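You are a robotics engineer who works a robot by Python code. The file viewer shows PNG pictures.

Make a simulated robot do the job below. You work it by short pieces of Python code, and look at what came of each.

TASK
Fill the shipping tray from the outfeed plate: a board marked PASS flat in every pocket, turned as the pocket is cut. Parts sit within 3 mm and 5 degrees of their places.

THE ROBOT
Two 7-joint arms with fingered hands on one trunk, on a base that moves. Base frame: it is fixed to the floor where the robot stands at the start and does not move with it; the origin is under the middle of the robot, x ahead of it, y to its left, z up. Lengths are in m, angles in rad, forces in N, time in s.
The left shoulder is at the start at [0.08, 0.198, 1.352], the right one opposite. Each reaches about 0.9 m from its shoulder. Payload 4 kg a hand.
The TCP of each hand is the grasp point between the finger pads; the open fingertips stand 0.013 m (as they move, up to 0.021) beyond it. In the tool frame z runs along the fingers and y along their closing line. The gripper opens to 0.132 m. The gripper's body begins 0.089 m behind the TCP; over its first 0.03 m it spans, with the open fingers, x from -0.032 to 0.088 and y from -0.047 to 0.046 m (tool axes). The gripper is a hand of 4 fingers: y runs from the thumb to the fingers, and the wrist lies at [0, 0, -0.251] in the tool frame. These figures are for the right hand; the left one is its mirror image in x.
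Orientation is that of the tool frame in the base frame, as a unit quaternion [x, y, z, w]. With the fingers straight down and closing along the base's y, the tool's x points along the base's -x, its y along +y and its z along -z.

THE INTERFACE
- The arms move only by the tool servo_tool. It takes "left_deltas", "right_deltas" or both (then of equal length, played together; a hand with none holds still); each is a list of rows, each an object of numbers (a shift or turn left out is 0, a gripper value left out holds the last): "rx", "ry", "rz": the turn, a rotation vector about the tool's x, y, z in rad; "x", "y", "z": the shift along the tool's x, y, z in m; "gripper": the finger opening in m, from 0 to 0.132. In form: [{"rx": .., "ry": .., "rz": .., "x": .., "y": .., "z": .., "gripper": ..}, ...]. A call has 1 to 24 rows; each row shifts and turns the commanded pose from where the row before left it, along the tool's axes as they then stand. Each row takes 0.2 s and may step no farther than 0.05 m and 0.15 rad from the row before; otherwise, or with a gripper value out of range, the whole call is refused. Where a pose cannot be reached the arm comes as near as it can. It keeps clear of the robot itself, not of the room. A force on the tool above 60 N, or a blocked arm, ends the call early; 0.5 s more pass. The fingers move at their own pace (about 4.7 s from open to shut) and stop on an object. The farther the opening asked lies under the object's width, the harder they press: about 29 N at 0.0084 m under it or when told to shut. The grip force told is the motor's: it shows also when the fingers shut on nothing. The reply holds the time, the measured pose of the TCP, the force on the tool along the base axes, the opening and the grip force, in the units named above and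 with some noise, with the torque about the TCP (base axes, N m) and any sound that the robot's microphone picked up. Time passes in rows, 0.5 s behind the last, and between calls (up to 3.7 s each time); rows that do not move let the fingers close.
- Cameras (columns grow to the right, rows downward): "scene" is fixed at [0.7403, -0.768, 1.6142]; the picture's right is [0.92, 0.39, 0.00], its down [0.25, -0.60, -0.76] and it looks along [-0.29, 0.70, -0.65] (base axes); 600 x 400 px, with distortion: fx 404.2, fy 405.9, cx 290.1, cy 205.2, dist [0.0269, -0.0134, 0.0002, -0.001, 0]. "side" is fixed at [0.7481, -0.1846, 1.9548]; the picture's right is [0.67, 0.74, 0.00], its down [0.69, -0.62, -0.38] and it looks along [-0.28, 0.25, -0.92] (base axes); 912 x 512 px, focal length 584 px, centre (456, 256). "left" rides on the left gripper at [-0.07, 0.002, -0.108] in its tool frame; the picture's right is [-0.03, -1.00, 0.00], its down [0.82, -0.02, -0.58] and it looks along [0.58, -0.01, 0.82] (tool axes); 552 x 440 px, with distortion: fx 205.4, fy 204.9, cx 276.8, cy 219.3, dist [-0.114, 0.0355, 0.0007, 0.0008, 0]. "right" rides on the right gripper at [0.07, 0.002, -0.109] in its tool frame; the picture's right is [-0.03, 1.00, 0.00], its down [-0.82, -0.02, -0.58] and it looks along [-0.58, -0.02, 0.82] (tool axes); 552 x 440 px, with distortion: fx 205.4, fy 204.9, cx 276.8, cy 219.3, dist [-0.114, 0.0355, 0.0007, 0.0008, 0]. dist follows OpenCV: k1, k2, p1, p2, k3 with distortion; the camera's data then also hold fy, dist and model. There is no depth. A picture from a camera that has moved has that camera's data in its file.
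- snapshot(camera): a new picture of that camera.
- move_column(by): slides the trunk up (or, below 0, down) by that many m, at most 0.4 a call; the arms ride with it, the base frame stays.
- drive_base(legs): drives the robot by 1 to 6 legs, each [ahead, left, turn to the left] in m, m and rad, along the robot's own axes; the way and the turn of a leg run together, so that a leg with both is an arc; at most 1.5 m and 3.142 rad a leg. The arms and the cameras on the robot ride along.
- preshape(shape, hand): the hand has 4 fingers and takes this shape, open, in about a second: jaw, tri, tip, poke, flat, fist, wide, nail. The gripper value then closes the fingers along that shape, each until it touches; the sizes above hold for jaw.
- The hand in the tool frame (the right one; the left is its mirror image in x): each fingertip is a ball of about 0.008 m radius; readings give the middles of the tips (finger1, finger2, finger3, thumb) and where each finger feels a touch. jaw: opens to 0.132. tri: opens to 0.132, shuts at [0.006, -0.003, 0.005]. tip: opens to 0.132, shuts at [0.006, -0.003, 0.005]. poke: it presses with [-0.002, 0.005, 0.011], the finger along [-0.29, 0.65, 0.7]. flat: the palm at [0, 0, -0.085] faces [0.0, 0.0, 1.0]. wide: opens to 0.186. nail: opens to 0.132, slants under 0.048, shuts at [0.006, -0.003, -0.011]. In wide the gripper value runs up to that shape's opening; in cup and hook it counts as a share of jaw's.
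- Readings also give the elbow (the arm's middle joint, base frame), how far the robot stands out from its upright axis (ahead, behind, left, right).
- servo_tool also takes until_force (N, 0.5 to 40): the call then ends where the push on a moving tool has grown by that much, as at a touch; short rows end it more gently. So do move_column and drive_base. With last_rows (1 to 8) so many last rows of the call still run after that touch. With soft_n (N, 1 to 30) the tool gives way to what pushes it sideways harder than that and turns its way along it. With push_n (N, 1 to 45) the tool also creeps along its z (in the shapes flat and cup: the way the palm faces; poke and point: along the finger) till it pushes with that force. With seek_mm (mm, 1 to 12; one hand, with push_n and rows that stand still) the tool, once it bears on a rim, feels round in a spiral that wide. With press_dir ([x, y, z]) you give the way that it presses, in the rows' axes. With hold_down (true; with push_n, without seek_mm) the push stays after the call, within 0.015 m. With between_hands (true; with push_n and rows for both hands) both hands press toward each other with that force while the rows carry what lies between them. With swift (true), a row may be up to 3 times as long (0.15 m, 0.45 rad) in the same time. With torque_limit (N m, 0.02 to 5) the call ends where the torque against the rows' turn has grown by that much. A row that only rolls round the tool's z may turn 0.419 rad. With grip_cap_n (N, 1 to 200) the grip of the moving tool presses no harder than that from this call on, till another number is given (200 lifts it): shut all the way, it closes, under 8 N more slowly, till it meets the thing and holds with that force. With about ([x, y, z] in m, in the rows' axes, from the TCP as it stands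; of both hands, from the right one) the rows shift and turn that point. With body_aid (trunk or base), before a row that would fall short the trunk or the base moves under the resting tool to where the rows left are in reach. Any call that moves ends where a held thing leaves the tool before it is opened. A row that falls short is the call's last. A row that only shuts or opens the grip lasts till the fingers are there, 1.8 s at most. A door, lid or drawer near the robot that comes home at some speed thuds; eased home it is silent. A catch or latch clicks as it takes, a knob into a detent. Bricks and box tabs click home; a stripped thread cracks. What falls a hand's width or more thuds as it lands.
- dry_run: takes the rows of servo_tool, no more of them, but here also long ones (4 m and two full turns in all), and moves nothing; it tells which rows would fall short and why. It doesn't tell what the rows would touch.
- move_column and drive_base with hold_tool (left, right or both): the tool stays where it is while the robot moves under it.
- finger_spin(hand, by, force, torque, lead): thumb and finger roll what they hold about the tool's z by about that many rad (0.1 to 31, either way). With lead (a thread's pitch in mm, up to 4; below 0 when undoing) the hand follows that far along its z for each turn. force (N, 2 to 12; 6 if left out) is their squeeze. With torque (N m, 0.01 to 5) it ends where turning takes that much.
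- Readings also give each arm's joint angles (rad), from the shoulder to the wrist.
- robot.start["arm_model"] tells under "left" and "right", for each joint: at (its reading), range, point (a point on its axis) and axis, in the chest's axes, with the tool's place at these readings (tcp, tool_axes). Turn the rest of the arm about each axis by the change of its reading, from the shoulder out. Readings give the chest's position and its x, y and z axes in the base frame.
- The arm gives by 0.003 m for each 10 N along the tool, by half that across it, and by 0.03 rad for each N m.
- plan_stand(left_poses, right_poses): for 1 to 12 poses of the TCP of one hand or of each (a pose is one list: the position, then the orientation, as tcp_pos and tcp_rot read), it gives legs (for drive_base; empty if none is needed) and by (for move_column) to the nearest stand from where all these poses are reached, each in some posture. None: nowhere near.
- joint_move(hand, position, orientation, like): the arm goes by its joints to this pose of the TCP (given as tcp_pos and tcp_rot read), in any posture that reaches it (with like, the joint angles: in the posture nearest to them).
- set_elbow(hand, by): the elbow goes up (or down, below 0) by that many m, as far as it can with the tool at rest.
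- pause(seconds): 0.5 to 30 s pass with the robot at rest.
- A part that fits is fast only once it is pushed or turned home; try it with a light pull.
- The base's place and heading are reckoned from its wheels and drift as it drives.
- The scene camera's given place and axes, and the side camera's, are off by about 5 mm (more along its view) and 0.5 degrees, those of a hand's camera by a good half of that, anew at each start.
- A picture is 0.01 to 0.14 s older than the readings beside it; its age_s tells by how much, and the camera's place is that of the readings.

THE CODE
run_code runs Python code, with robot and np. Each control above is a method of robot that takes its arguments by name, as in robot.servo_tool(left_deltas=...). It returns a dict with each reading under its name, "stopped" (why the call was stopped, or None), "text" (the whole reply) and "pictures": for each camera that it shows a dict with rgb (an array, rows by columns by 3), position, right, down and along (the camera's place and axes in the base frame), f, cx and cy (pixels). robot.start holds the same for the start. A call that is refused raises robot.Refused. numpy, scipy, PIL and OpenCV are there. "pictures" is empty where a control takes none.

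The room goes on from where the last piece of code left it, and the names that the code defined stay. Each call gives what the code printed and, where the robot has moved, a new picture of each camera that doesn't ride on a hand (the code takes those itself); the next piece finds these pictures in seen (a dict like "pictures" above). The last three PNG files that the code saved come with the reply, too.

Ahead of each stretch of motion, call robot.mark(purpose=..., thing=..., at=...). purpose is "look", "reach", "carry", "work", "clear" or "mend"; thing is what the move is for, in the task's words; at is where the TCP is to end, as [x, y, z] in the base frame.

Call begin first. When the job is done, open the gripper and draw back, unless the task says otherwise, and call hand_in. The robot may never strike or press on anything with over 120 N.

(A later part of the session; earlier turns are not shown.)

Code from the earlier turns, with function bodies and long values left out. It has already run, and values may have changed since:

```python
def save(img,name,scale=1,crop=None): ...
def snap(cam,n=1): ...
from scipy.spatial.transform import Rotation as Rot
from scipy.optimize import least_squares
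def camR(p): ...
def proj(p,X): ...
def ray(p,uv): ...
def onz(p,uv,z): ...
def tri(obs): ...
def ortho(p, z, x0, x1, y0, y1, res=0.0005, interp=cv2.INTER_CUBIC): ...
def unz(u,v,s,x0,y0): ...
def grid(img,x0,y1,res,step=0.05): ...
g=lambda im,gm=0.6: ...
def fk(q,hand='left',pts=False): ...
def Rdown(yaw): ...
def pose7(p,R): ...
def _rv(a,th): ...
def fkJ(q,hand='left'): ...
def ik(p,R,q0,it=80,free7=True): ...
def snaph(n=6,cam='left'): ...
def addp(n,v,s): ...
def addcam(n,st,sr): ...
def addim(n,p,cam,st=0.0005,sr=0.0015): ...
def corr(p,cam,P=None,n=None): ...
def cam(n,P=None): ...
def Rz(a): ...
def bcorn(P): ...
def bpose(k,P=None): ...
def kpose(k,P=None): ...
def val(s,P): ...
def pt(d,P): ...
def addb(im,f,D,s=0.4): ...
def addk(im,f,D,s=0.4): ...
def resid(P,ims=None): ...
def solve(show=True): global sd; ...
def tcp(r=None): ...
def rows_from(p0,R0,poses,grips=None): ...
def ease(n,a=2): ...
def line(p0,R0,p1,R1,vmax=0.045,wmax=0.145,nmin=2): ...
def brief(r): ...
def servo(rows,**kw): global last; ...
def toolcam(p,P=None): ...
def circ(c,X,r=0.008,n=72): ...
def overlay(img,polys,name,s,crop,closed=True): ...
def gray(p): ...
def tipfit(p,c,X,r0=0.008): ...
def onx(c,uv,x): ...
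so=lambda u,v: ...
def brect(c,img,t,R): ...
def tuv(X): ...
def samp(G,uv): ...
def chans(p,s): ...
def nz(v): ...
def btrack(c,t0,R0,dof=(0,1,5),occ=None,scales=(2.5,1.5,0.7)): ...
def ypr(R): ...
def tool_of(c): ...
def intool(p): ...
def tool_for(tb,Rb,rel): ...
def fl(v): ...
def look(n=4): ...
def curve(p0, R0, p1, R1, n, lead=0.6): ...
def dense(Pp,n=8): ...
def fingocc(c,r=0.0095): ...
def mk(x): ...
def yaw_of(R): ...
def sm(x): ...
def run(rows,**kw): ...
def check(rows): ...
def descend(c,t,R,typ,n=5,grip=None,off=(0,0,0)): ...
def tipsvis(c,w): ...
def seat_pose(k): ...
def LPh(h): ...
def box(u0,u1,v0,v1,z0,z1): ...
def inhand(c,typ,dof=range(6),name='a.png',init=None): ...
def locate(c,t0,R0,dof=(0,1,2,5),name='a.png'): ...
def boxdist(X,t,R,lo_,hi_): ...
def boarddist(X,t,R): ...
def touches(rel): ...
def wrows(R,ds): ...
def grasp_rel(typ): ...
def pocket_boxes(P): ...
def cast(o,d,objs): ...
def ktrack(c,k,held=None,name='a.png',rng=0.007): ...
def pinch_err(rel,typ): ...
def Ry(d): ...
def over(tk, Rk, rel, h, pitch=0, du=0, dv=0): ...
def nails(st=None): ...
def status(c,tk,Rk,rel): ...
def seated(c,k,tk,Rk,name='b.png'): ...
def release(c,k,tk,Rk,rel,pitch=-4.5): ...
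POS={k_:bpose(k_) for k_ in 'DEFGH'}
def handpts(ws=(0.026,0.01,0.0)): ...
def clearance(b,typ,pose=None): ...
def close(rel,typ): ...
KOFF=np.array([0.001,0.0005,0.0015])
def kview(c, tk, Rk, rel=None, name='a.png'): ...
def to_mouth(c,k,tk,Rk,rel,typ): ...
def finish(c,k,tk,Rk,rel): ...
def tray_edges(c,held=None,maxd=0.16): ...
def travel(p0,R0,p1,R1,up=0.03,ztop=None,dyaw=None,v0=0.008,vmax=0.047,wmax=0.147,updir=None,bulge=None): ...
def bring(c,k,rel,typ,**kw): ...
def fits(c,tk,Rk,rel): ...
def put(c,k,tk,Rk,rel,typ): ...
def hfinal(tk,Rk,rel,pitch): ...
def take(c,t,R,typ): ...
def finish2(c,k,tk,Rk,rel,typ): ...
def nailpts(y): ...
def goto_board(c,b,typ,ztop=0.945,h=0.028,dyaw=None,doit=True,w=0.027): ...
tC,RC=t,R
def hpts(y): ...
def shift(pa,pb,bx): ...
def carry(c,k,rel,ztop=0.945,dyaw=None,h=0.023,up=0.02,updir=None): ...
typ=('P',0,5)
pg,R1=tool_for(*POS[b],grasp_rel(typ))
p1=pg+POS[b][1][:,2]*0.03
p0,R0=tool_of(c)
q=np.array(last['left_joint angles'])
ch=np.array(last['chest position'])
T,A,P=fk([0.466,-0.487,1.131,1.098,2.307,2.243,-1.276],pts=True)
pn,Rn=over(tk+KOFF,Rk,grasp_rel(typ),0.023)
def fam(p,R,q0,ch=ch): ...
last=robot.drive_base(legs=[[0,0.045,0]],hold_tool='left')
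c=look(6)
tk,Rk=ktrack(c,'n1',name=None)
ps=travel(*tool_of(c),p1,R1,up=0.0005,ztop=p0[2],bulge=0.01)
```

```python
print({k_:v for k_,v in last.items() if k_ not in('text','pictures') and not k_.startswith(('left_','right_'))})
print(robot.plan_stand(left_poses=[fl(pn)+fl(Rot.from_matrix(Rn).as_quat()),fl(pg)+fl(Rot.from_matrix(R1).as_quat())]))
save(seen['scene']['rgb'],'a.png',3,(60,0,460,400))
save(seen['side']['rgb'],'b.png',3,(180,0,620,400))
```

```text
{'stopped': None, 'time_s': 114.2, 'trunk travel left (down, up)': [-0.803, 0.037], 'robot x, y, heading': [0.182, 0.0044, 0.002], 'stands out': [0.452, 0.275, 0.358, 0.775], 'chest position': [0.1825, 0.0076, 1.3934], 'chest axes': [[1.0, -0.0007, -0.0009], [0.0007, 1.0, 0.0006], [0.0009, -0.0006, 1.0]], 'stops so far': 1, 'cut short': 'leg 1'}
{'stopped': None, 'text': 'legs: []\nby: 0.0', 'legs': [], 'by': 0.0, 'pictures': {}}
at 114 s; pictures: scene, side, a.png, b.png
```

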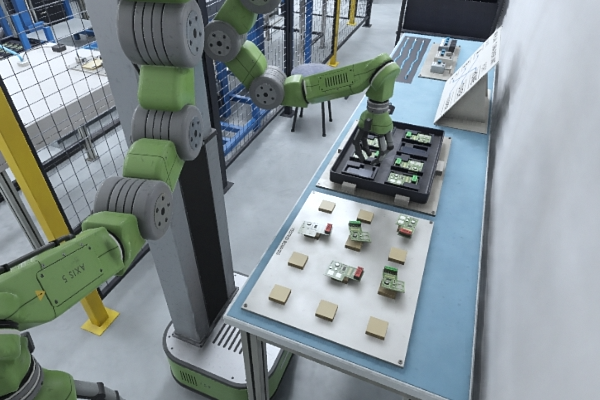

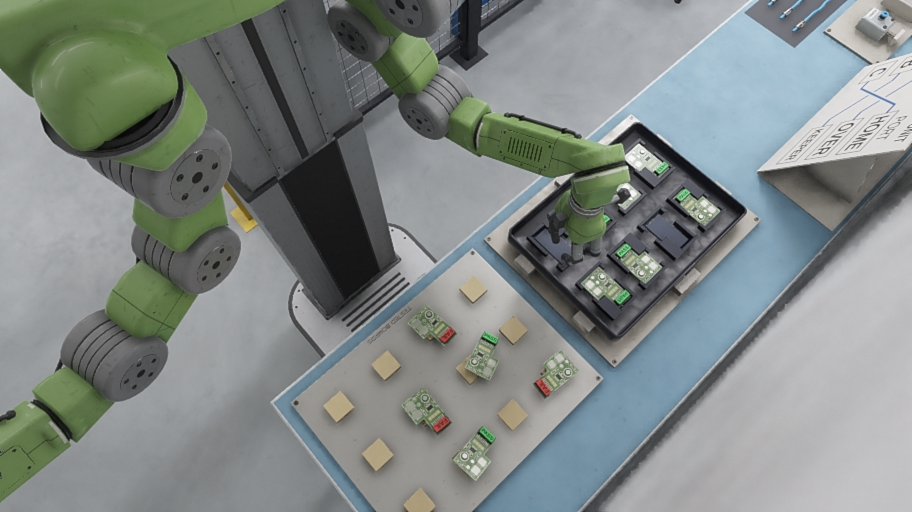

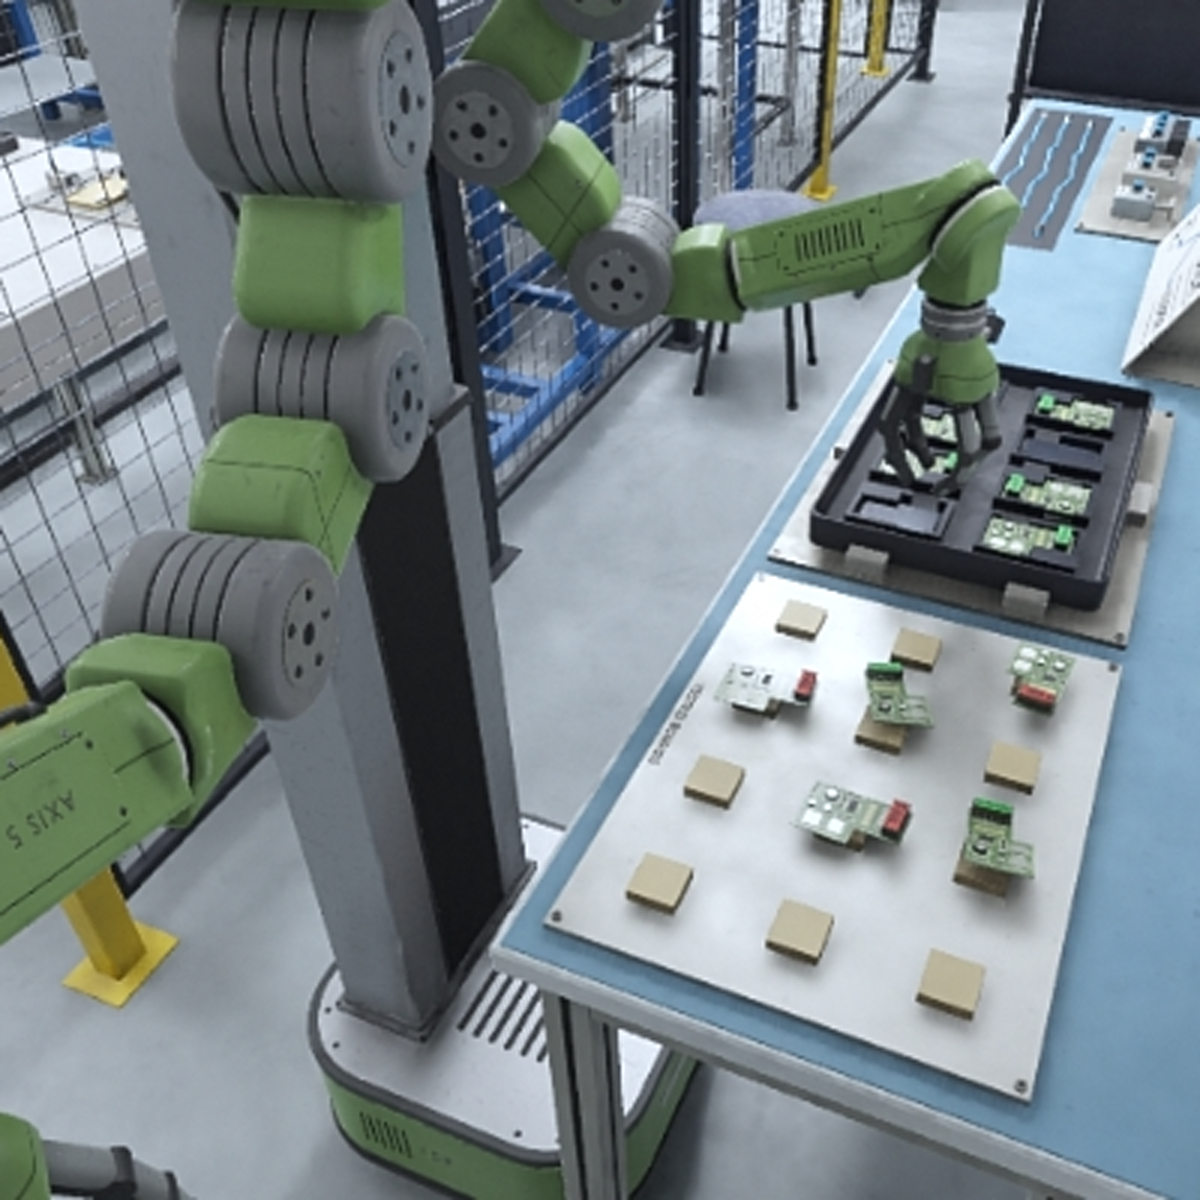

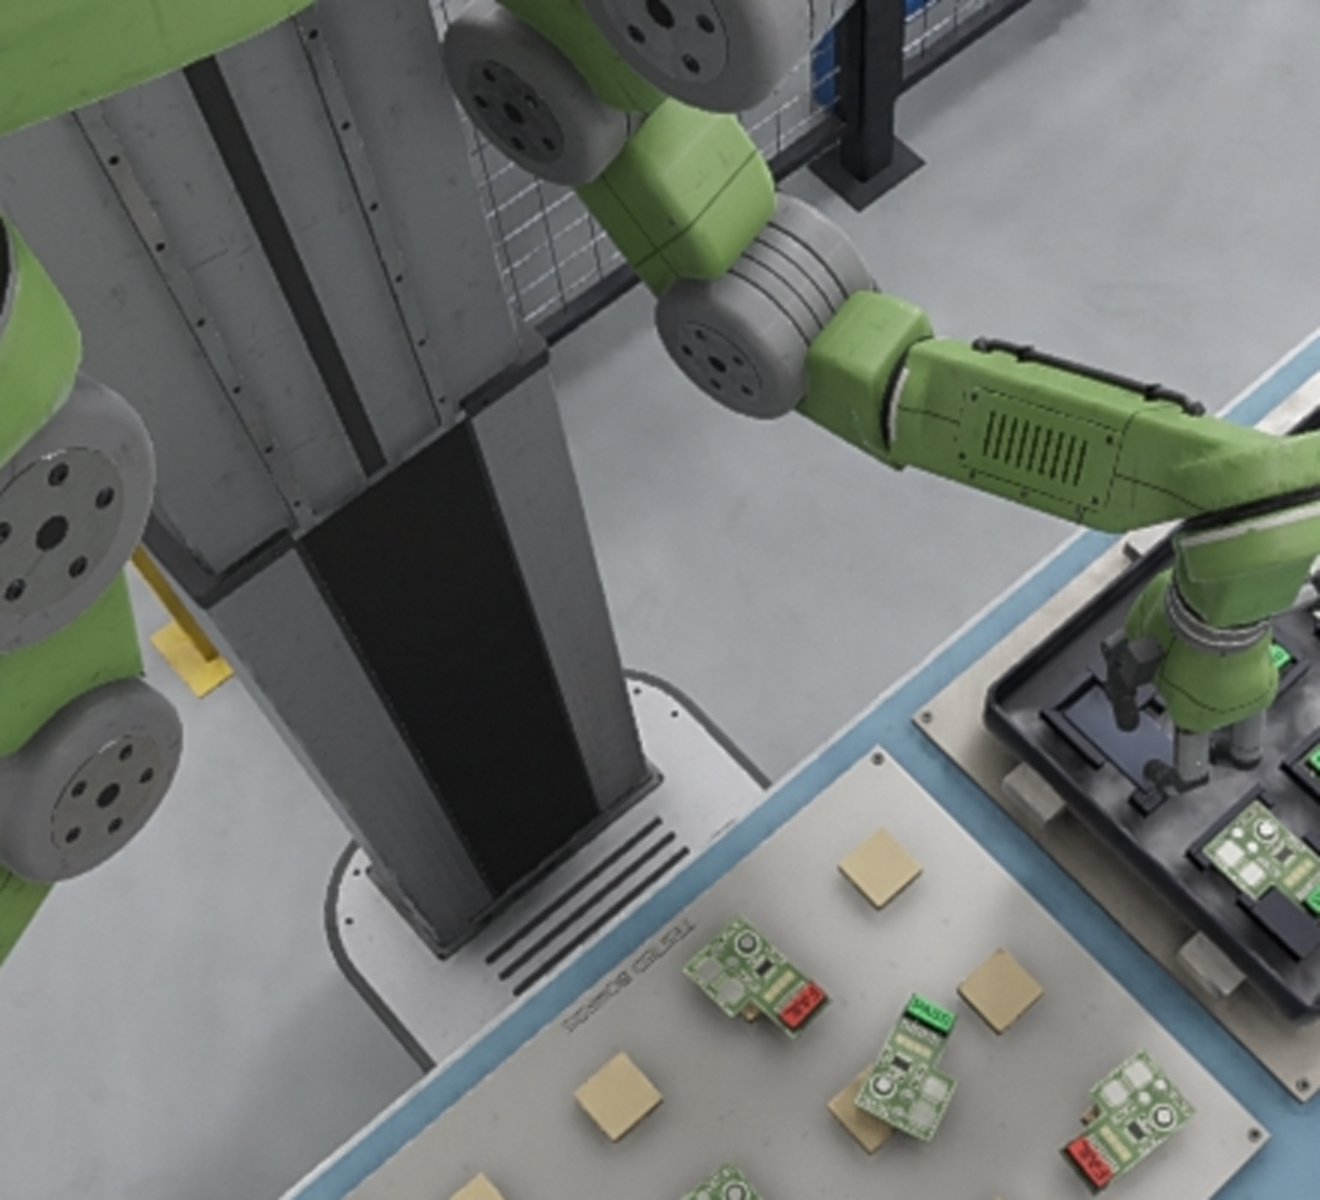

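```python
b='F'; VG=0.0055; typ=('Q',2,1); k='f3'
p0,R0=tool_of(c); pg,R1=tool_for(*POS[b],grasp_rel(typ)); p1=pg+POS[b][1][:,2]*0.03
ps=travel(p0,R0,p1,R1,up=0.0005,ztop=p0[2],bulge=0.03,dyaw=2.0); rows=rows_from(p0,R0,ps)
X,r,sx=hpts(0.02)
for p_,R_ in ps:
    Y=X@R_.T+p_; print(p_, round(np.degrees(yaw_of(R_)),1),round((Y[:,2]-r).min(),3),round(min((boarddist(Y,*v)-r).min() for v in POS.values()),3))
clearance(b,typ)
if check(rows_from(p0,R0,ps+[(pg,R1)])):
    robot.mark(purpose='reach',thing='next PASS board, by its connector',at=fl(pg)); run(rows)
    c=look(6); t,R,q=locate(c,*POS[b],dof=range(6)); print(t)
```

```text
[0.5758 0.2614 0.9462] 72.5 0.931 0.147
[0.5858 0.2494 0.9461] 76.7 0.931 0.134
[0.6009 0.2305 0.946 ] 83.5 0.931 0.115
[0.6178 0.2081 0.946 ] 91.5 0.931 0.094
[0.6335 0.1857 0.946 ] 99.5 0.93 0.074
[0.6481 0.1633 0.946 ] 107.5 0.93 0.061
[0.6616 0.1409 0.946 ] 115.5 0.929 0.056
[0.674  0.1185 0.946 ] 123.5 0.929 0.055
[0.6853 0.0961 0.946 ] 131.4 0.928 0.053
[0.6955 0.0737 0.945 ] 139.4 0.927 0.045
[0.7045 0.0513 0.9422] 147.4 0.923 0.041
[0.7125 0.029  0.9376] 155.4 0.918 0.035
[0.7194 0.0066 0.9311] 163.4 0.911 0.035
[ 0.7251 -0.0158  0.9229] 171.4 0.903 0.037
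[ 0.7296 -0.0374  0.9133] 179.1 0.893 0.038
[ 0.7321 -0.052   0.9059] -175.7 0.885 0.026
[ 0.7333 -0.0609  0.9009] -172.6 0.88 0.021
clear {} plate -0.0038
left hand would fall short: row 18 (row 18: joint 5 at its end (1 is at the shoulder); short by 0.009 m and 0.0 rad; another posture of the arm reaches the last pose; with body_aid the robot looks for a place from which the rows are in reach)
left fingertips at the last pose, as now bent (base frame): [[0.718, -0.093, 0.878], [0.753, -0.088, 0.878], [0.749, -0.053, 0.864], [0.712, -0.058, 0.864]]
at 114 s; pictures: scene, side
```

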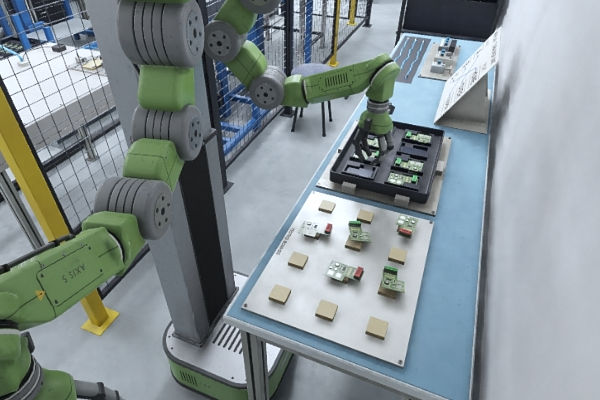

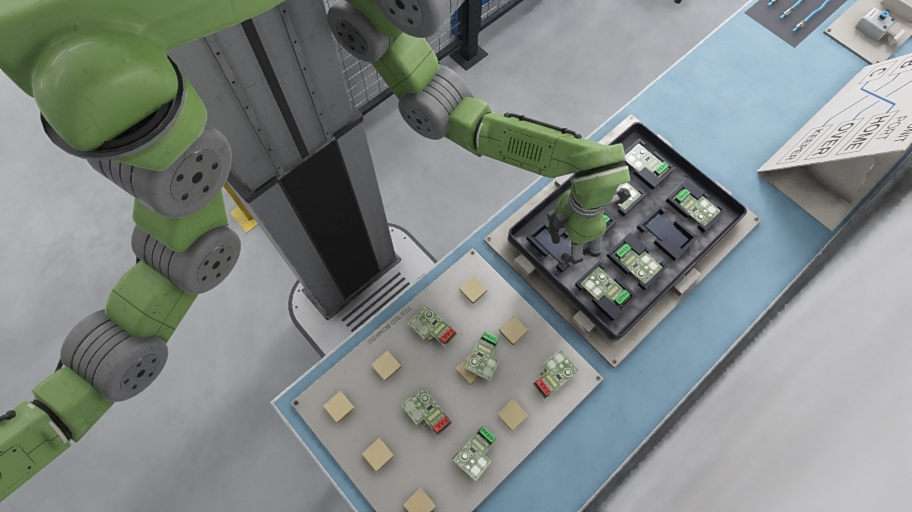

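```python
q=np.array(last['left_joint angles']); ch=np.array(last['chest position'])
VG=0.0055; PF=tool_for(*POS['F'],grasp_rel(('Q',2,1))); tk,Rk=seat_pose('f3'); Pf3=over(tk+KOFF,Rk,grasp_rel(('Q',2,1)),0.003,-3)
VG=0.012; PC=tool_for(tC,RC,grasp_rel(('P',0,4))); tk,Rk=seat_pose('n1'); Pn1=over(tk+KOFF,Rk,grasp_rel(('P',0,4)),0.03,0); VG=0.0055
def sol(p,R,ch,q3,hd=0):
    Rh=Rot.from_euler('z',hd).as_matrix(); p=Rh.T@(p-ch); R=Rh.T@R
    def F(x):
        qq=np.r_[x[:2],q3,x[2:]]; T,A,J,_=fkJ(qq); return np.r_[T-p,0.3*Rot.from_matrix(A@R.T).as_rotvec()]
    q1=np.arctan2(p[1]-0.199,p[0]-0.078)
    r=least_squares(F,[q1,-0.3,1.0,2.4,2.1,-1.49+(yaw_of(R)%(2*np.pi)-1.22)-(q1-0.26)]); qq=np.r_[r.x[:2],q3,r.x[2:]]
    return qq,np.linalg.norm(r.fun),fkJ(qq)[3][2]
for nm,P_ in (('F',PF),('f3',Pf3),('C',PC),('n1',Pn1)):
    print(nm,P_[0])
    for d in ([0,0,0],[0,0,0.03],[0,0,-0.04],[0,0,-0.08],[-0.05,0,-0.04],[-0.05,0,-0.08],[0,0.08,-0.04],[0,0.12,-0.04]):
        for q3 in (0.6,1.1):
            qq,e,j3=sol(*P_,ch+d,q3); print(' ',d,np.round(qq,2),'%.4f'%e,j3[:2].round(3))
```

```text
F [ 0.7337 -0.0711  0.8727]
  [0, 0, 0] [-0.39  0.26  0.6   0.7   2.97  1.64  1.56] 0.0000 [0.117 0.183]
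  [0, 0, 0] [-0.39  0.29  1.1  -0.14  3.14  1.28  1.59] 0.0000 [0.122 0.181]
  [0, 0, 0.03] [-0.39  0.29  0.6   0.55  3.03  1.5   1.58] 0.0000 [0.122 0.181]
  [0, 0, 0.03] [-0.39  0.33  1.1  -0.32  3.22  1.1   1.6 ] 0.0112 [0.129 0.178]
  [0, 0, -0.04] [-0.39  0.25  0.6   0.85  2.88  1.82  1.53] 0.0000 [0.116 0.183]
  [0, 0, -0.04] [-0.39  0.16  1.1   0.23  3.01  1.56  1.57] 0.0000 [0.102 0.189]
  [0, 0, -0.08] [-0.39  0.26  0.6   0.96  2.8   1.99  1.48] 0.0000 [0.117 0.183]
  [0, 0, -0.08] [-0.39  0.12  1.1   0.41  2.92  1.75  1.54] 0.0000 [0.097 0.191]
  [-0.05, 0, -0.04] [-0.35  0.47  0.6   0.46  2.98  1.63  1.53] 0.0000 [0.149 0.172]
  [-0.05, 0, -0.04] [-0.36  0.47  1.1  -0.32  3.15  1.26  1.57] 0.0173 [0.15  0.172]
  [-0.05, 0, -0.08] [-0.35  0.45  0.6   0.62  2.89  1.81  1.49] 0.0000 [0.147 0.173]
  [-0.05, 0, -0.08] [-0.35  0.54  1.1  -0.32  3.1   1.37  1.56] 0.0046 [0.159 0.169]
  [0, 0.08, -0.04] [-0.53  0.41  0.6   0.57  2.95  1.62  1.71] 0.0000 [0.135 0.165]
  [0, 0.08, -0.04] [-0.53  0.47  1.1  -0.32  3.14  1.21  1.76] 0.0091 [0.143 0.16 ]
  [0, 0.12, -0.04] [-0.59  0.54  0.6   0.33  3.    1.47  1.8 ] 0.0000 [0.15  0.151]
  [0, 0.12, -0.04] [-0.59  0.48  1.1  -0.32  3.14  1.16  1.85] 0.0253 [0.142 0.156]
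f3 [0.7034 0.4508 0.9015]
  [0, 0, 0] [ 0.53  0.27  0.6   0.83  2.49  2.08 -1.22] 0.0000 [0.116 0.221]
  [0, 0, 0] [ 0.53  0.18  1.1   0.2   2.64  1.77 -1.08] 0.0000 [0.104 0.214]
  [0, 0, 0.03] [ 0.53  0.27  0.6   0.72  2.56  1.93 -1.15] 0.0000 [0.117 0.221]
  [0, 0, 0.03] [ 0.53  0.26  1.1  -0.04  2.73  1.56 -1.  ] 0.0000 [0.116 0.221]
  [0, 0, -0.04] [ 0.53  0.28  0.6   0.94  2.37  2.27 -1.34] 0.0000 [0.118 0.222]
  [0, 0, -0.04] [ 0.53  0.15  1.1   0.39  2.53  1.99 -1.18] 0.0000 [0.1   0.211]
  [0, 0, -0.08] [ 0.53  0.3   0.6   1.03  2.22  2.48 -1.48] 0.0000 [0.121 0.224]
  [0, 0, -0.08] [ 0.53  0.15  1.1   0.51  2.42  2.18 -1.28] 0.0000 [0.1   0.212]
  [-0.05, 0, -0.04] [ 0.48  0.46  0.6   0.62  2.49  2.06 -1.17] 0.0000 [0.144 0.233]
  [-0.05, 0, -0.04] [ 0.48  0.55  1.1  -0.32  2.73  1.56 -0.95] 0.0046 [0.156 0.24 ]
  [-0.05, 0, -0.08] [ 0.48  0.47  0.6   0.73  2.38  2.25 -1.28] 0.0000 [0.146 0.234]
  [-0.05, 0, -0.08] [ 0.48  0.45  1.1  -0.01  2.6   1.85 -1.07] 0.0000 [0.143 0.233]
  [0, 0.08, -0.04] [ 0.38  0.15  0.6   1.14  2.28  2.39 -1.27] 0.0000 [0.102 0.208]
  [0, 0.08, -0.04] [ 0.38 -0.03  1.1   0.66  2.45  2.13 -1.11] 0.0000 [0.074 0.197]
  [0, 0.12, -0.04] [ 0.3   0.11  0.6   1.21  2.25  2.43 -1.21] 0.0000 [0.095 0.204]
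  [0, 0.12, -0.04] [ 0.3  -0.08  1.1   0.75  2.43  2.17 -1.05] 0.0000 [0.065 0.195]
C [0.5666 0.0416 0.8734]
  [0, 0, 0] [-0.3  -0.4   0.6   1.59  2.74  2.03 -1.54] 0.0000 [0.015 0.218]
  [0, 0, 0] [-0.3  -0.66  1.1   1.21  2.84  1.84 -1.48] 0.0000 [-0.021  0.229]
  [0, 0, 0.03] [-0.3  -0.41  0.6   1.5   2.81  1.89 -1.5 ] 0.0000 [0.014 0.218]
  [0, 0, 0.03] [-0.3  -0.65  1.1   1.1   2.9   1.71 -1.45] 0.0000 [-0.02   0.229]
  [0, 0, -0.04] [-0.3  -0.38  0.6   1.7   2.63  2.23 -1.62] 0.0000 [0.018 0.217]
  [0, 0, -0.04] [-0.3  -0.66  1.1   1.34  2.75  2.01 -1.53] 0.0000 [-0.02   0.229]
  [0, 0, -0.08] [-0.3  -0.34  0.6   1.8   2.48  2.46 -1.74] 0.0000 [0.024 0.215]
  [0, 0, -0.08] [-0.3  -0.63  1.1   1.45  2.64  2.21 -1.61] 0.0000 [-0.017  0.228]
  [-0.05, 0, -0.04] [-0.26 -0.23  0.6   1.54  2.64  2.22 -1.66] 0.0000 [0.041 0.208]
  [-0.05, 0, -0.04] [-0.26 -0.48  1.1   1.14  2.76  2.01 -1.57] 0.0000 [0.003 0.218]
  [-0.05, 0, -0.08] [-0.26 -0.2   0.6   1.63  2.5   2.43 -1.76] 0.0000 [0.047 0.207]
  [-0.05, 0, -0.08] [-0.26 -0.46  1.1   1.25  2.65  2.2  -1.65] 0.0000 [0.006 0.218]
  [0, 0.08, -0.04] [-0.52 -0.28  0.6   1.59  2.65  2.12 -1.35] 0.0000 [0.038 0.222]
  [0, 0.08, -0.04] [-0.52 -0.54  1.1   1.21  2.76  1.92 -1.27] 0.0000 [0.003 0.242]
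  [0, 0.12, -0.04] [-0.62 -0.21  0.6   1.51  2.66  2.08 -1.23] 0.0000 [0.049 0.219]
  [0, 0.12, -0.04] [-0.62 -0.46  1.1   1.12  2.76  1.88 -1.16] 0.0000 [0.017 0.242]
n1 [0.5068 0.2483 0.9284]
  [0, 0, 0] [ 0.18 -0.61  0.6   2.    2.18  2.49 -1.15] 0.0000 [-0.016  0.181]
  [0, 0, 0] [ 0.18 -0.93  1.1   1.67  2.37  2.21 -0.96] 0.0000 [-0.055  0.174]
  [0, 0, 0.03] [ 0.18 -0.63  0.6   1.92  2.32  2.29 -1.01] 0.0000 [-0.02   0.181]
  [0, 0, 0.03] [ 0.18 -0.94  1.1   1.58  2.46  2.05 -0.87] 0.0000 [-0.056  0.174]
  [0, 0, -0.04] [ 0.18 -0.55  0.6   2.09  1.37  3.36 -1.96] 0.0000 [-0.008  0.183]
  [0, 0, -0.04] [ 0.18 -0.9   1.1   1.77  2.2   2.46 -1.13] 0.0000 [-0.051  0.175]
  [0, 0, -0.08] [ 0.18 -0.57  0.6   2.19  1.58  3.14 -1.74] 0.0242 [-0.011  0.182]
  [0, 0, -0.08] [ 0.18 -0.83  1.1   1.86  1.86  2.86 -1.47] 0.0000 [-0.044  0.176]
  [-0.05, 0, -0.04] [ 0.15 -0.39  0.6   1.94  1.73  2.99 -1.56] 0.0000 [0.015 0.189]
  [-0.05, 0, -0.04] [ 0.15 -0.7   1.1   1.6   2.16  2.51 -1.13] 0.0000 [-0.029  0.183]
  [-0.05, 0, -0.08] [ 0.15 -0.4   0.6   2.03  1.58  3.14 -1.71] 0.0267 [0.013 0.189]
  [-0.05, 0, -0.08] [ 0.15 -0.64  1.1   1.68  1.8   2.92 -1.5 ] 0.0000 [-0.022  0.184]
  [0, 0.08, -0.04] [-0.16 -0.55  0.6   2.09  1.34  3.36 -1.63] 0.0000 [-0.009  0.213]
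  [0, 0.08, -0.04] [-0.16 -0.9   1.1   1.78  2.18  2.46 -0.79] 0.0000 [-0.052  0.22 ]
  [0, 0.12, -0.04] [-0.33 -0.52  0.6   2.06  1.37  3.32 -1.43] 0.0000 [-0.001  0.226]
  [0, 0.12, -0.04] [-0.33 -0.86  1.1   1.74  2.15  2.48 -0.65] 0.0000 [-0.042  0.24 ]
at 114 s; pictures: none, as the robot has not moved
```

```python
p0,R0=tool_of(c); pg,R1=tool_for(*POS[b],grasp_rel(typ)); DZ=np.array([0,0,0.045]); p1=pg+POS[b][1][:,2]*0.03+DZ
ps=travel(p0,R0,p1,R1,up=0.0005,ztop=p0[2],bulge=0.03,dyaw=2.0); rows=rows_from(p0,R0,ps)
if check(rows_from(p0,R0,ps+[(pg+DZ,R1),(pg+DZ-[0,0,0.015],R1)])):
    robot.mark(purpose='reach',thing='next PASS board, by its connector',at=fl(pg)); run(rows)
    if not last['stopped'] and np.linalg.norm(np.array(last['left_tcp_pos'])-p1)<0.008:
        last=robot.move_column(by=-0.045); brief(last)
        c=look(6); t,R,q=locate(c,*POS[b],dof=range(6)); print(t); save(c['rgb'],'b.png',5,(130,60,430,280))
```

```text
t 118.0 stop None 
 pos [0.7316, -0.0626, 0.95] rot [0.981, 0.065, 0.015, 0.182] F [-0.3, 0.1, -0.7] T [-0.01, 0.01, -0.02] w 0.0222 g 0.2 
 tips [[-0.0177, 0.0187, 0.0042], [0.0181, 0.0185, 0.0043], [0.0176, -0.0192, 0.005], [-0.0189, -0.0193, 0.005]] 
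 q [-0.367, 0.353, 0.293, 1.244, 2.751, 2.091, 1.429] chest [0.1847, 0.0061, 1.394]
  {"left joints allow a turn about the tool's z of": [4.363, -1.571], 'stops so far': 1}
t 119.1 stop None 
 pos [0.7322, -0.0599, 0.9038] rot [0.981, 0.064, 0.015, 0.181] F [0.1, -0.5, 0.0] T [-0.02, -0.01, 0.0] w 0.0222 g 0.1 
 tips [[-0.0177, 0.0187, 0.0042], [0.0181, 0.0185, 0.0043], [0.0176, -0.0192, 0.005], [-0.0189, -0.0193, 0.005]] 
 q [-0.367, 0.353, 0.291, 1.243, 2.751, 2.091, 1.424] chest [0.1831, 0.0047, 1.35]
  {'stops so far': 1}
board [-3.1862 -2.0086 -0.1117] [97.2125 19.407   1.3524] ncc 0.92371404
[ 0.7221 -0.1087  0.8708]
at 119 s; pictures: scene, side, a.png, b.png
```

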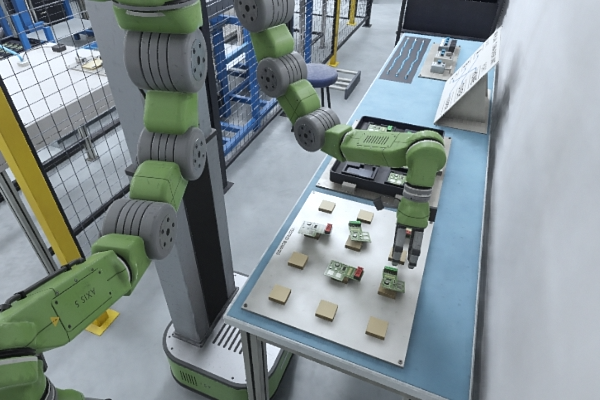

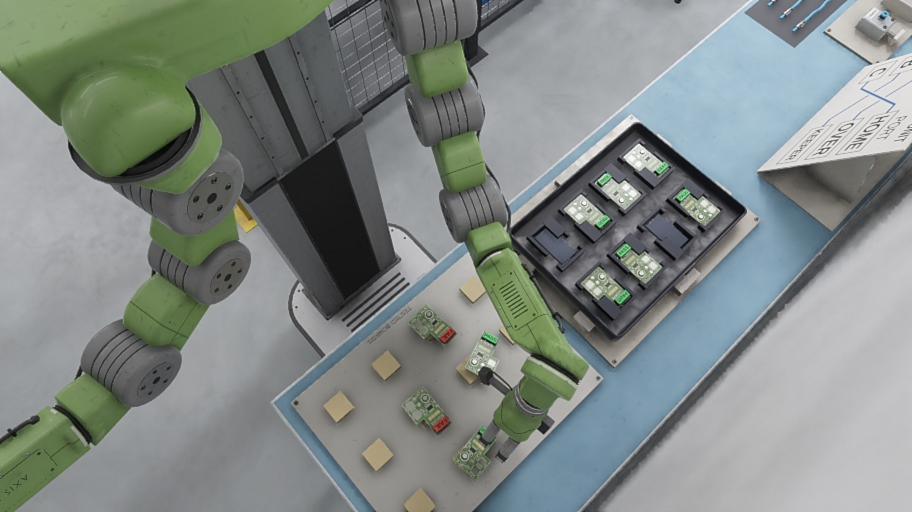

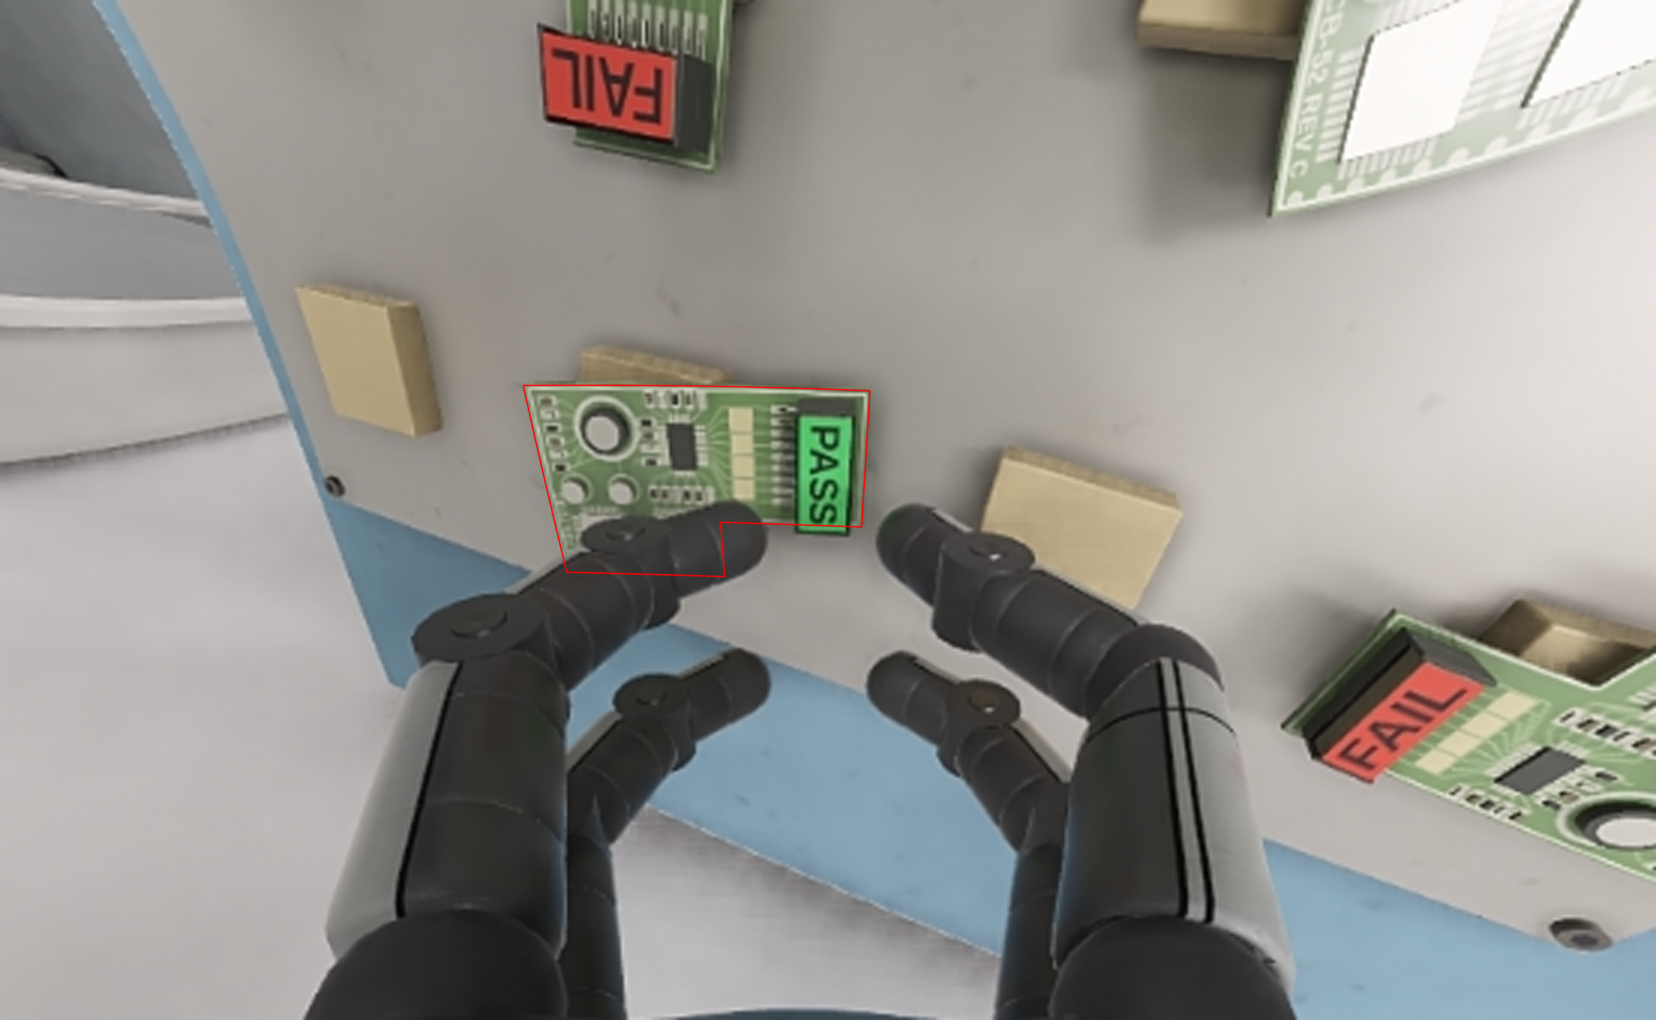

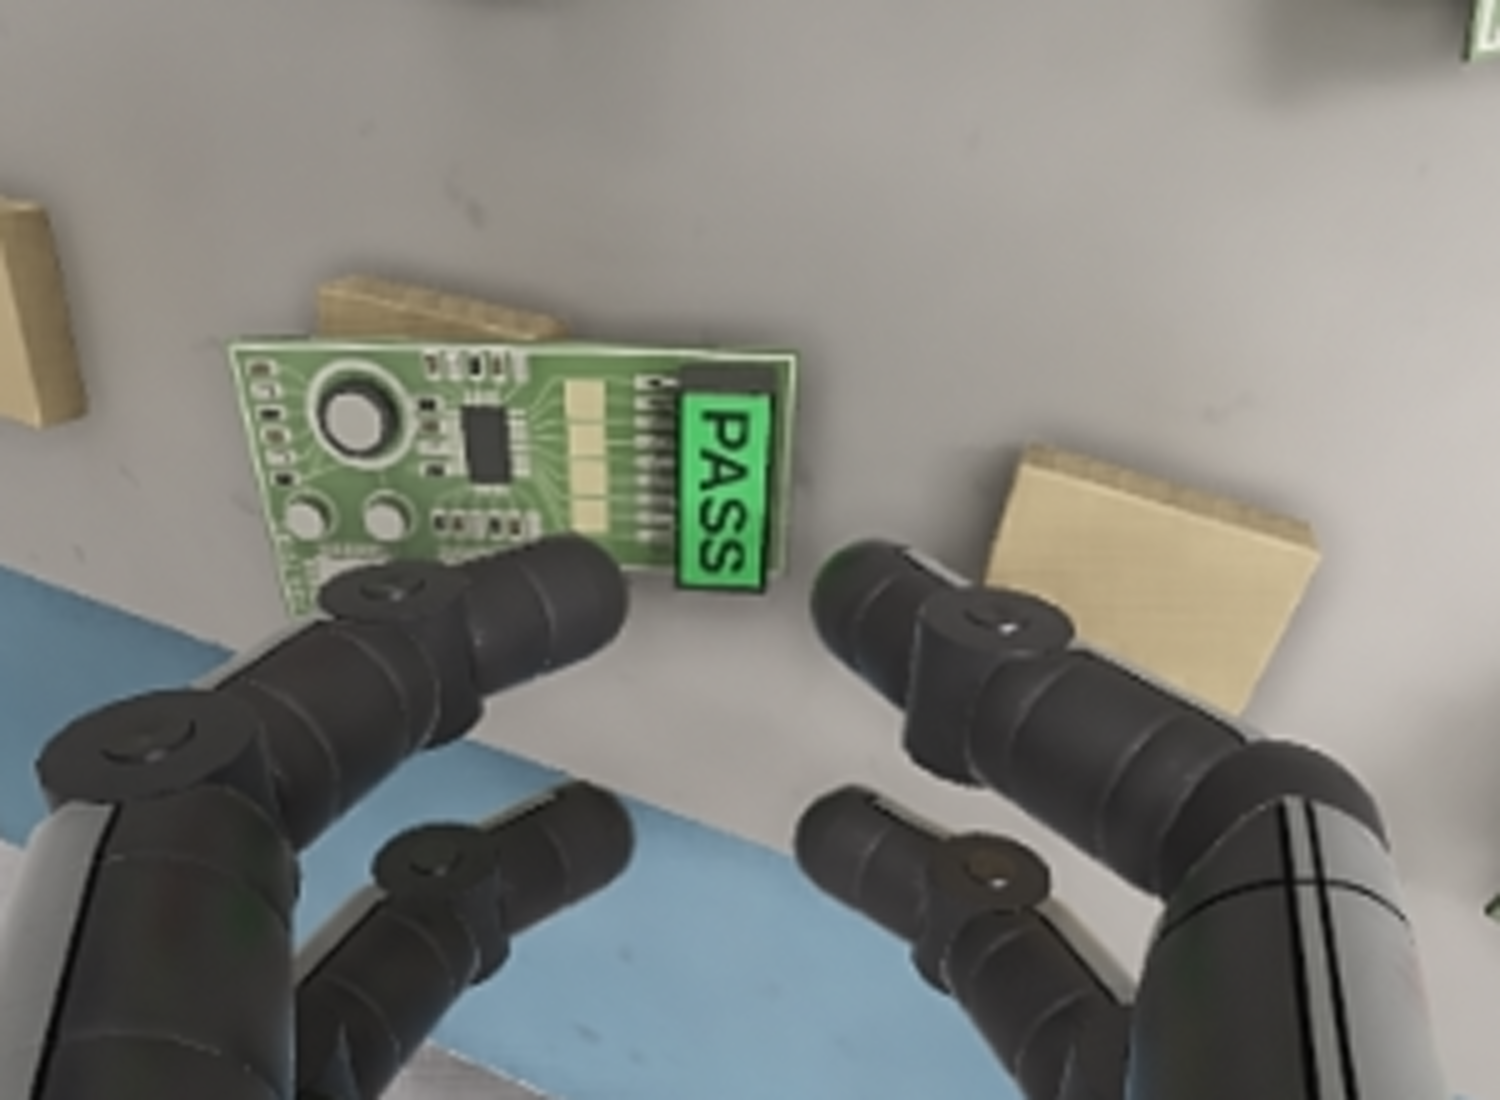

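```python
def backp(c,uv,z):
    r=least_squares(lambda x:proj(c,np.array([[x[0],x[1],z]]))[0]-uv,tool_of(c)[0][:2]); return np.r_[r.x,z]
zp=(t+R@[0.042,-0.0093,-0.0016])[2]; print('plate',zp,(t+R@[0.042,0.026,-0.0016])[2])
px=lambda a:np.array([130+(a[0]+0.5)/5-0.5,60+(a[1]+0.5)/5-0.5])
for h in (0.010,0.012,0.014):
    print(h,[backp(c,px(a),zp+h) for a in ((1025,463),(1321,553),(985,585),(1240,712))])
print('bottom',[backp(c,px(a),zp) for a in ((1032,443),(1312,522))])
A0=backp(c,px((1025,463)),zp+0.011)
dlo=np.array([A0[0],A0[1],0.85]); dhi=np.array([A0[0]+0.04,A0[1]+0.04,zp+0.011])
for off,y in (((-0.0015,0,0.003),0.019),((0,0,0.0015),0.015)):
    p,Rt=tool_for(t,R,grasp_rel(typ)); p=p+R@off; X,r,sx=hpts(y); X=X@Rt.T+p
    print(off,'pad',(boxdist(X,np.zeros(3),np.eye(3),dlo,dhi)-r).min(),'plate',[(X[:,2]-r)[sx==s].min()-zp for s in(-1,1)],'board',(boarddist(X,t,R)-r).min())
rows,p1=descend(c,t,R,typ,n=4,off=(-0.0015,0,0.0035)); print(check(rows))
```

```text
plate 0.8550994054832567 0.8558852030970309
0.01 [array([ 0.6959, -0.0374,  0.8651]), array([0.6962, 0.0016, 0.8651]), array([ 0.714 , -0.0376,  0.8651]), array([0.7207, 0.0017, 0.8651])]
0.012 [array([ 0.6953, -0.0373,  0.8671]), array([0.6956, 0.0011, 0.8671]), array([ 0.7132, -0.0375,  0.8671]), array([0.7197, 0.0012, 0.8671])]
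0.014 [array([ 0.6947, -0.0372,  0.8691]), array([0.695 , 0.0007, 0.8691]), array([ 0.7123, -0.0374,  0.8691]), array([0.7187, 0.0007, 0.8691])]
bottom [array([ 0.6959, -0.0377,  0.8551]), array([0.6955, 0.0012, 0.8551])]
(-0.0015, 0, 0.003) pad -0.0027441640135490233 plate [np.float64(0.00037057159076892), np.float64(0.0007510613064473093)] board 0.0019729372155077303
(0, 0, 0.0015) pad -0.0016151934962336748 plate [np.float64(-0.00014749263206459418), np.float64(0.00023299708361379512)] board -2.2845726541584344e-06
True
at 119 s; pictures: scene, side
```

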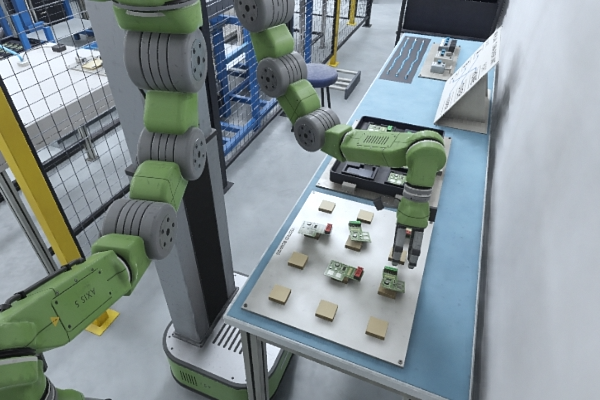

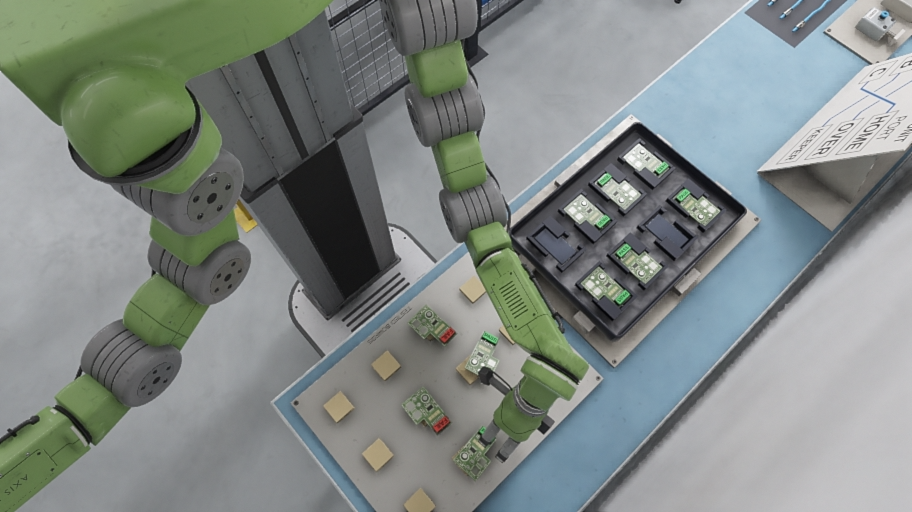

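```python
save(g(c['rgb'],0.5),'a.png',10,(280,155,400,265))
ct=intool(c); pa=lambda a:(np.array(a)+0.5)/3-0.5
for u1,u2 in (((988,552),(982,701)),((626,535),(650,692))):
    r=least_squares(lambda x:np.r_[proj(ct,x[None])[0]-pa(u1),proj(ct,(x+[0.036,0,0])[None])[0]-pa(u2)],[-0.027,0.03,-0.01]); print(r.x,r.fun)
    d=np.linalg.norm(proj(ct,(r.x+[0,0.008,0])[None])-proj(ct,(r.x-[0,0.008,0])[None]))*3; print('16 mm =',d,'px')
```

```text
[-0.0199 -0.0343 -0.0018] [ 3.5143  0.6802 -4.1012 -0.8448]
16 mm = 80.89312905914863 px
[-0.0247  0.0356 -0.0078] [-0.438   0.0713  0.5161 -0.0932]
16 mm = 86.9754530815199 px
at 119 s; pictures: a.png
```

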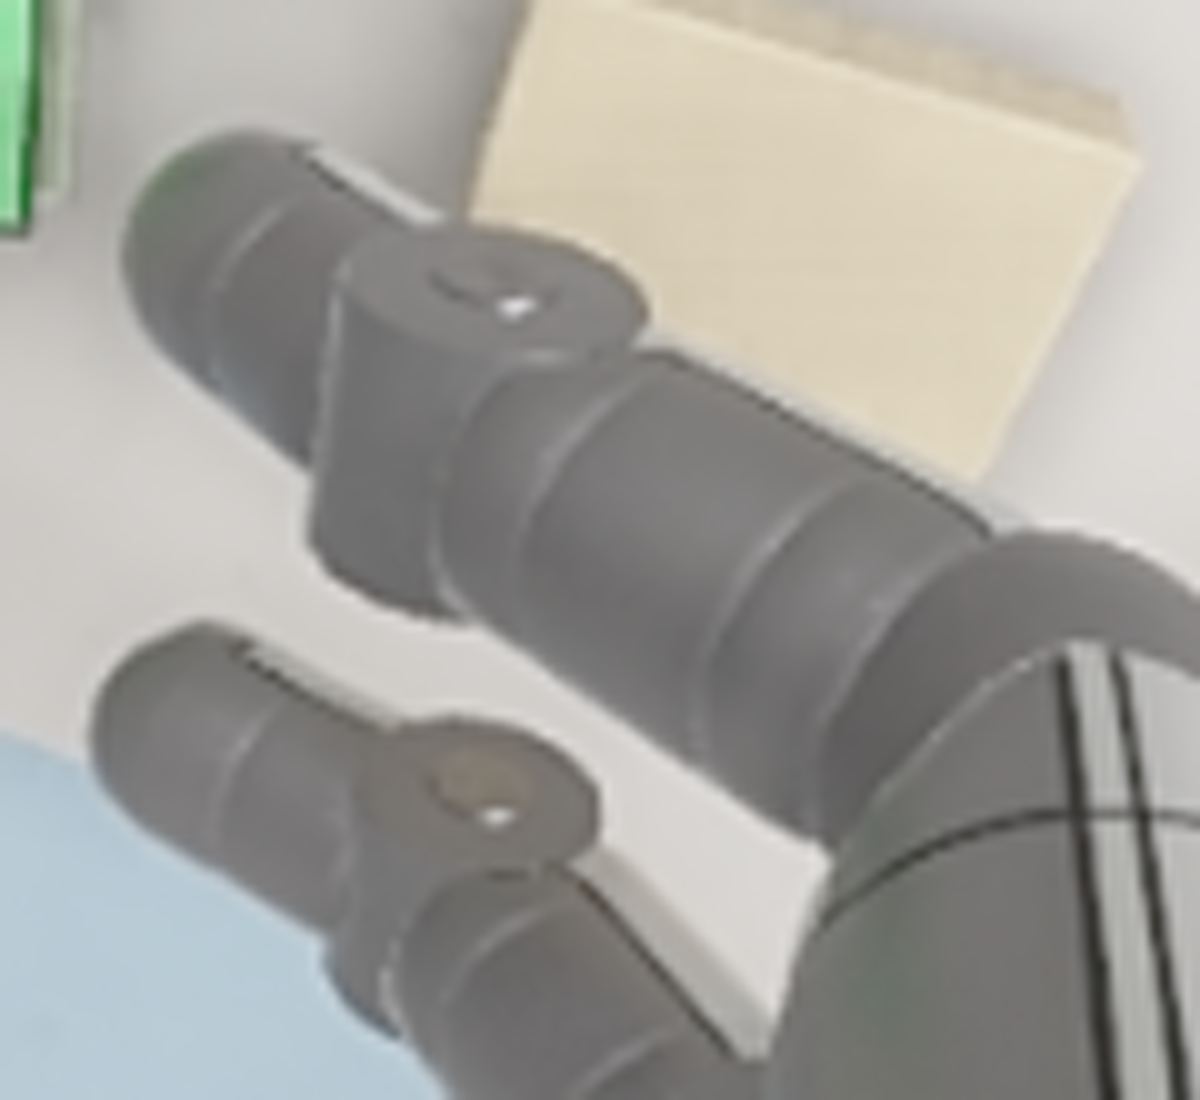

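```python
rows,p1=descend(c,t,R,typ,n=4,off=(-0.0015,0,0.003))
servo(rows,until_force=3)
c=look(6); rel=inhand(c,typ); touches(rel); print(pinch_err(rel,typ))
```

```text
t 120.7 stop None 
 pos [0.7342, -0.0723, 0.8792] rot [0.982, 0.062, 0.018, 0.177] F [-0.5, 1.2, 1.0] T [-0.01, 0.01, -0.01] w 0.0222 g 0.0 
 tips [[-0.0177, 0.0187, 0.0042], [0.0181, 0.0185, 0.0043], [0.0176, -0.0192, 0.005], [-0.0189, -0.0193, 0.005]] 
 q [-0.391, 0.379, 0.237, 1.194, 2.8, 1.972, 1.485] chest [0.1835, 0.0046, 1.35]
  {'left_touch': [None, None, None, [-0.0219, -0.0211, 0.0139]], "left joints allow a turn about the tool's z of": [4.538, -1.396], 'stops so far': 1}
board off nominal at pinch (u,v,up) mm [ 0.7399  0.9948 -2.997 ] ypr [ 0.167  -0.0338  1.006 ] ncc 0.887
 touch in board frame [51.7025  7.7207  1.6545]
[-0.0011 -0.0008  0.0029]
at 121 s; pictures: scene, side, a.png
```

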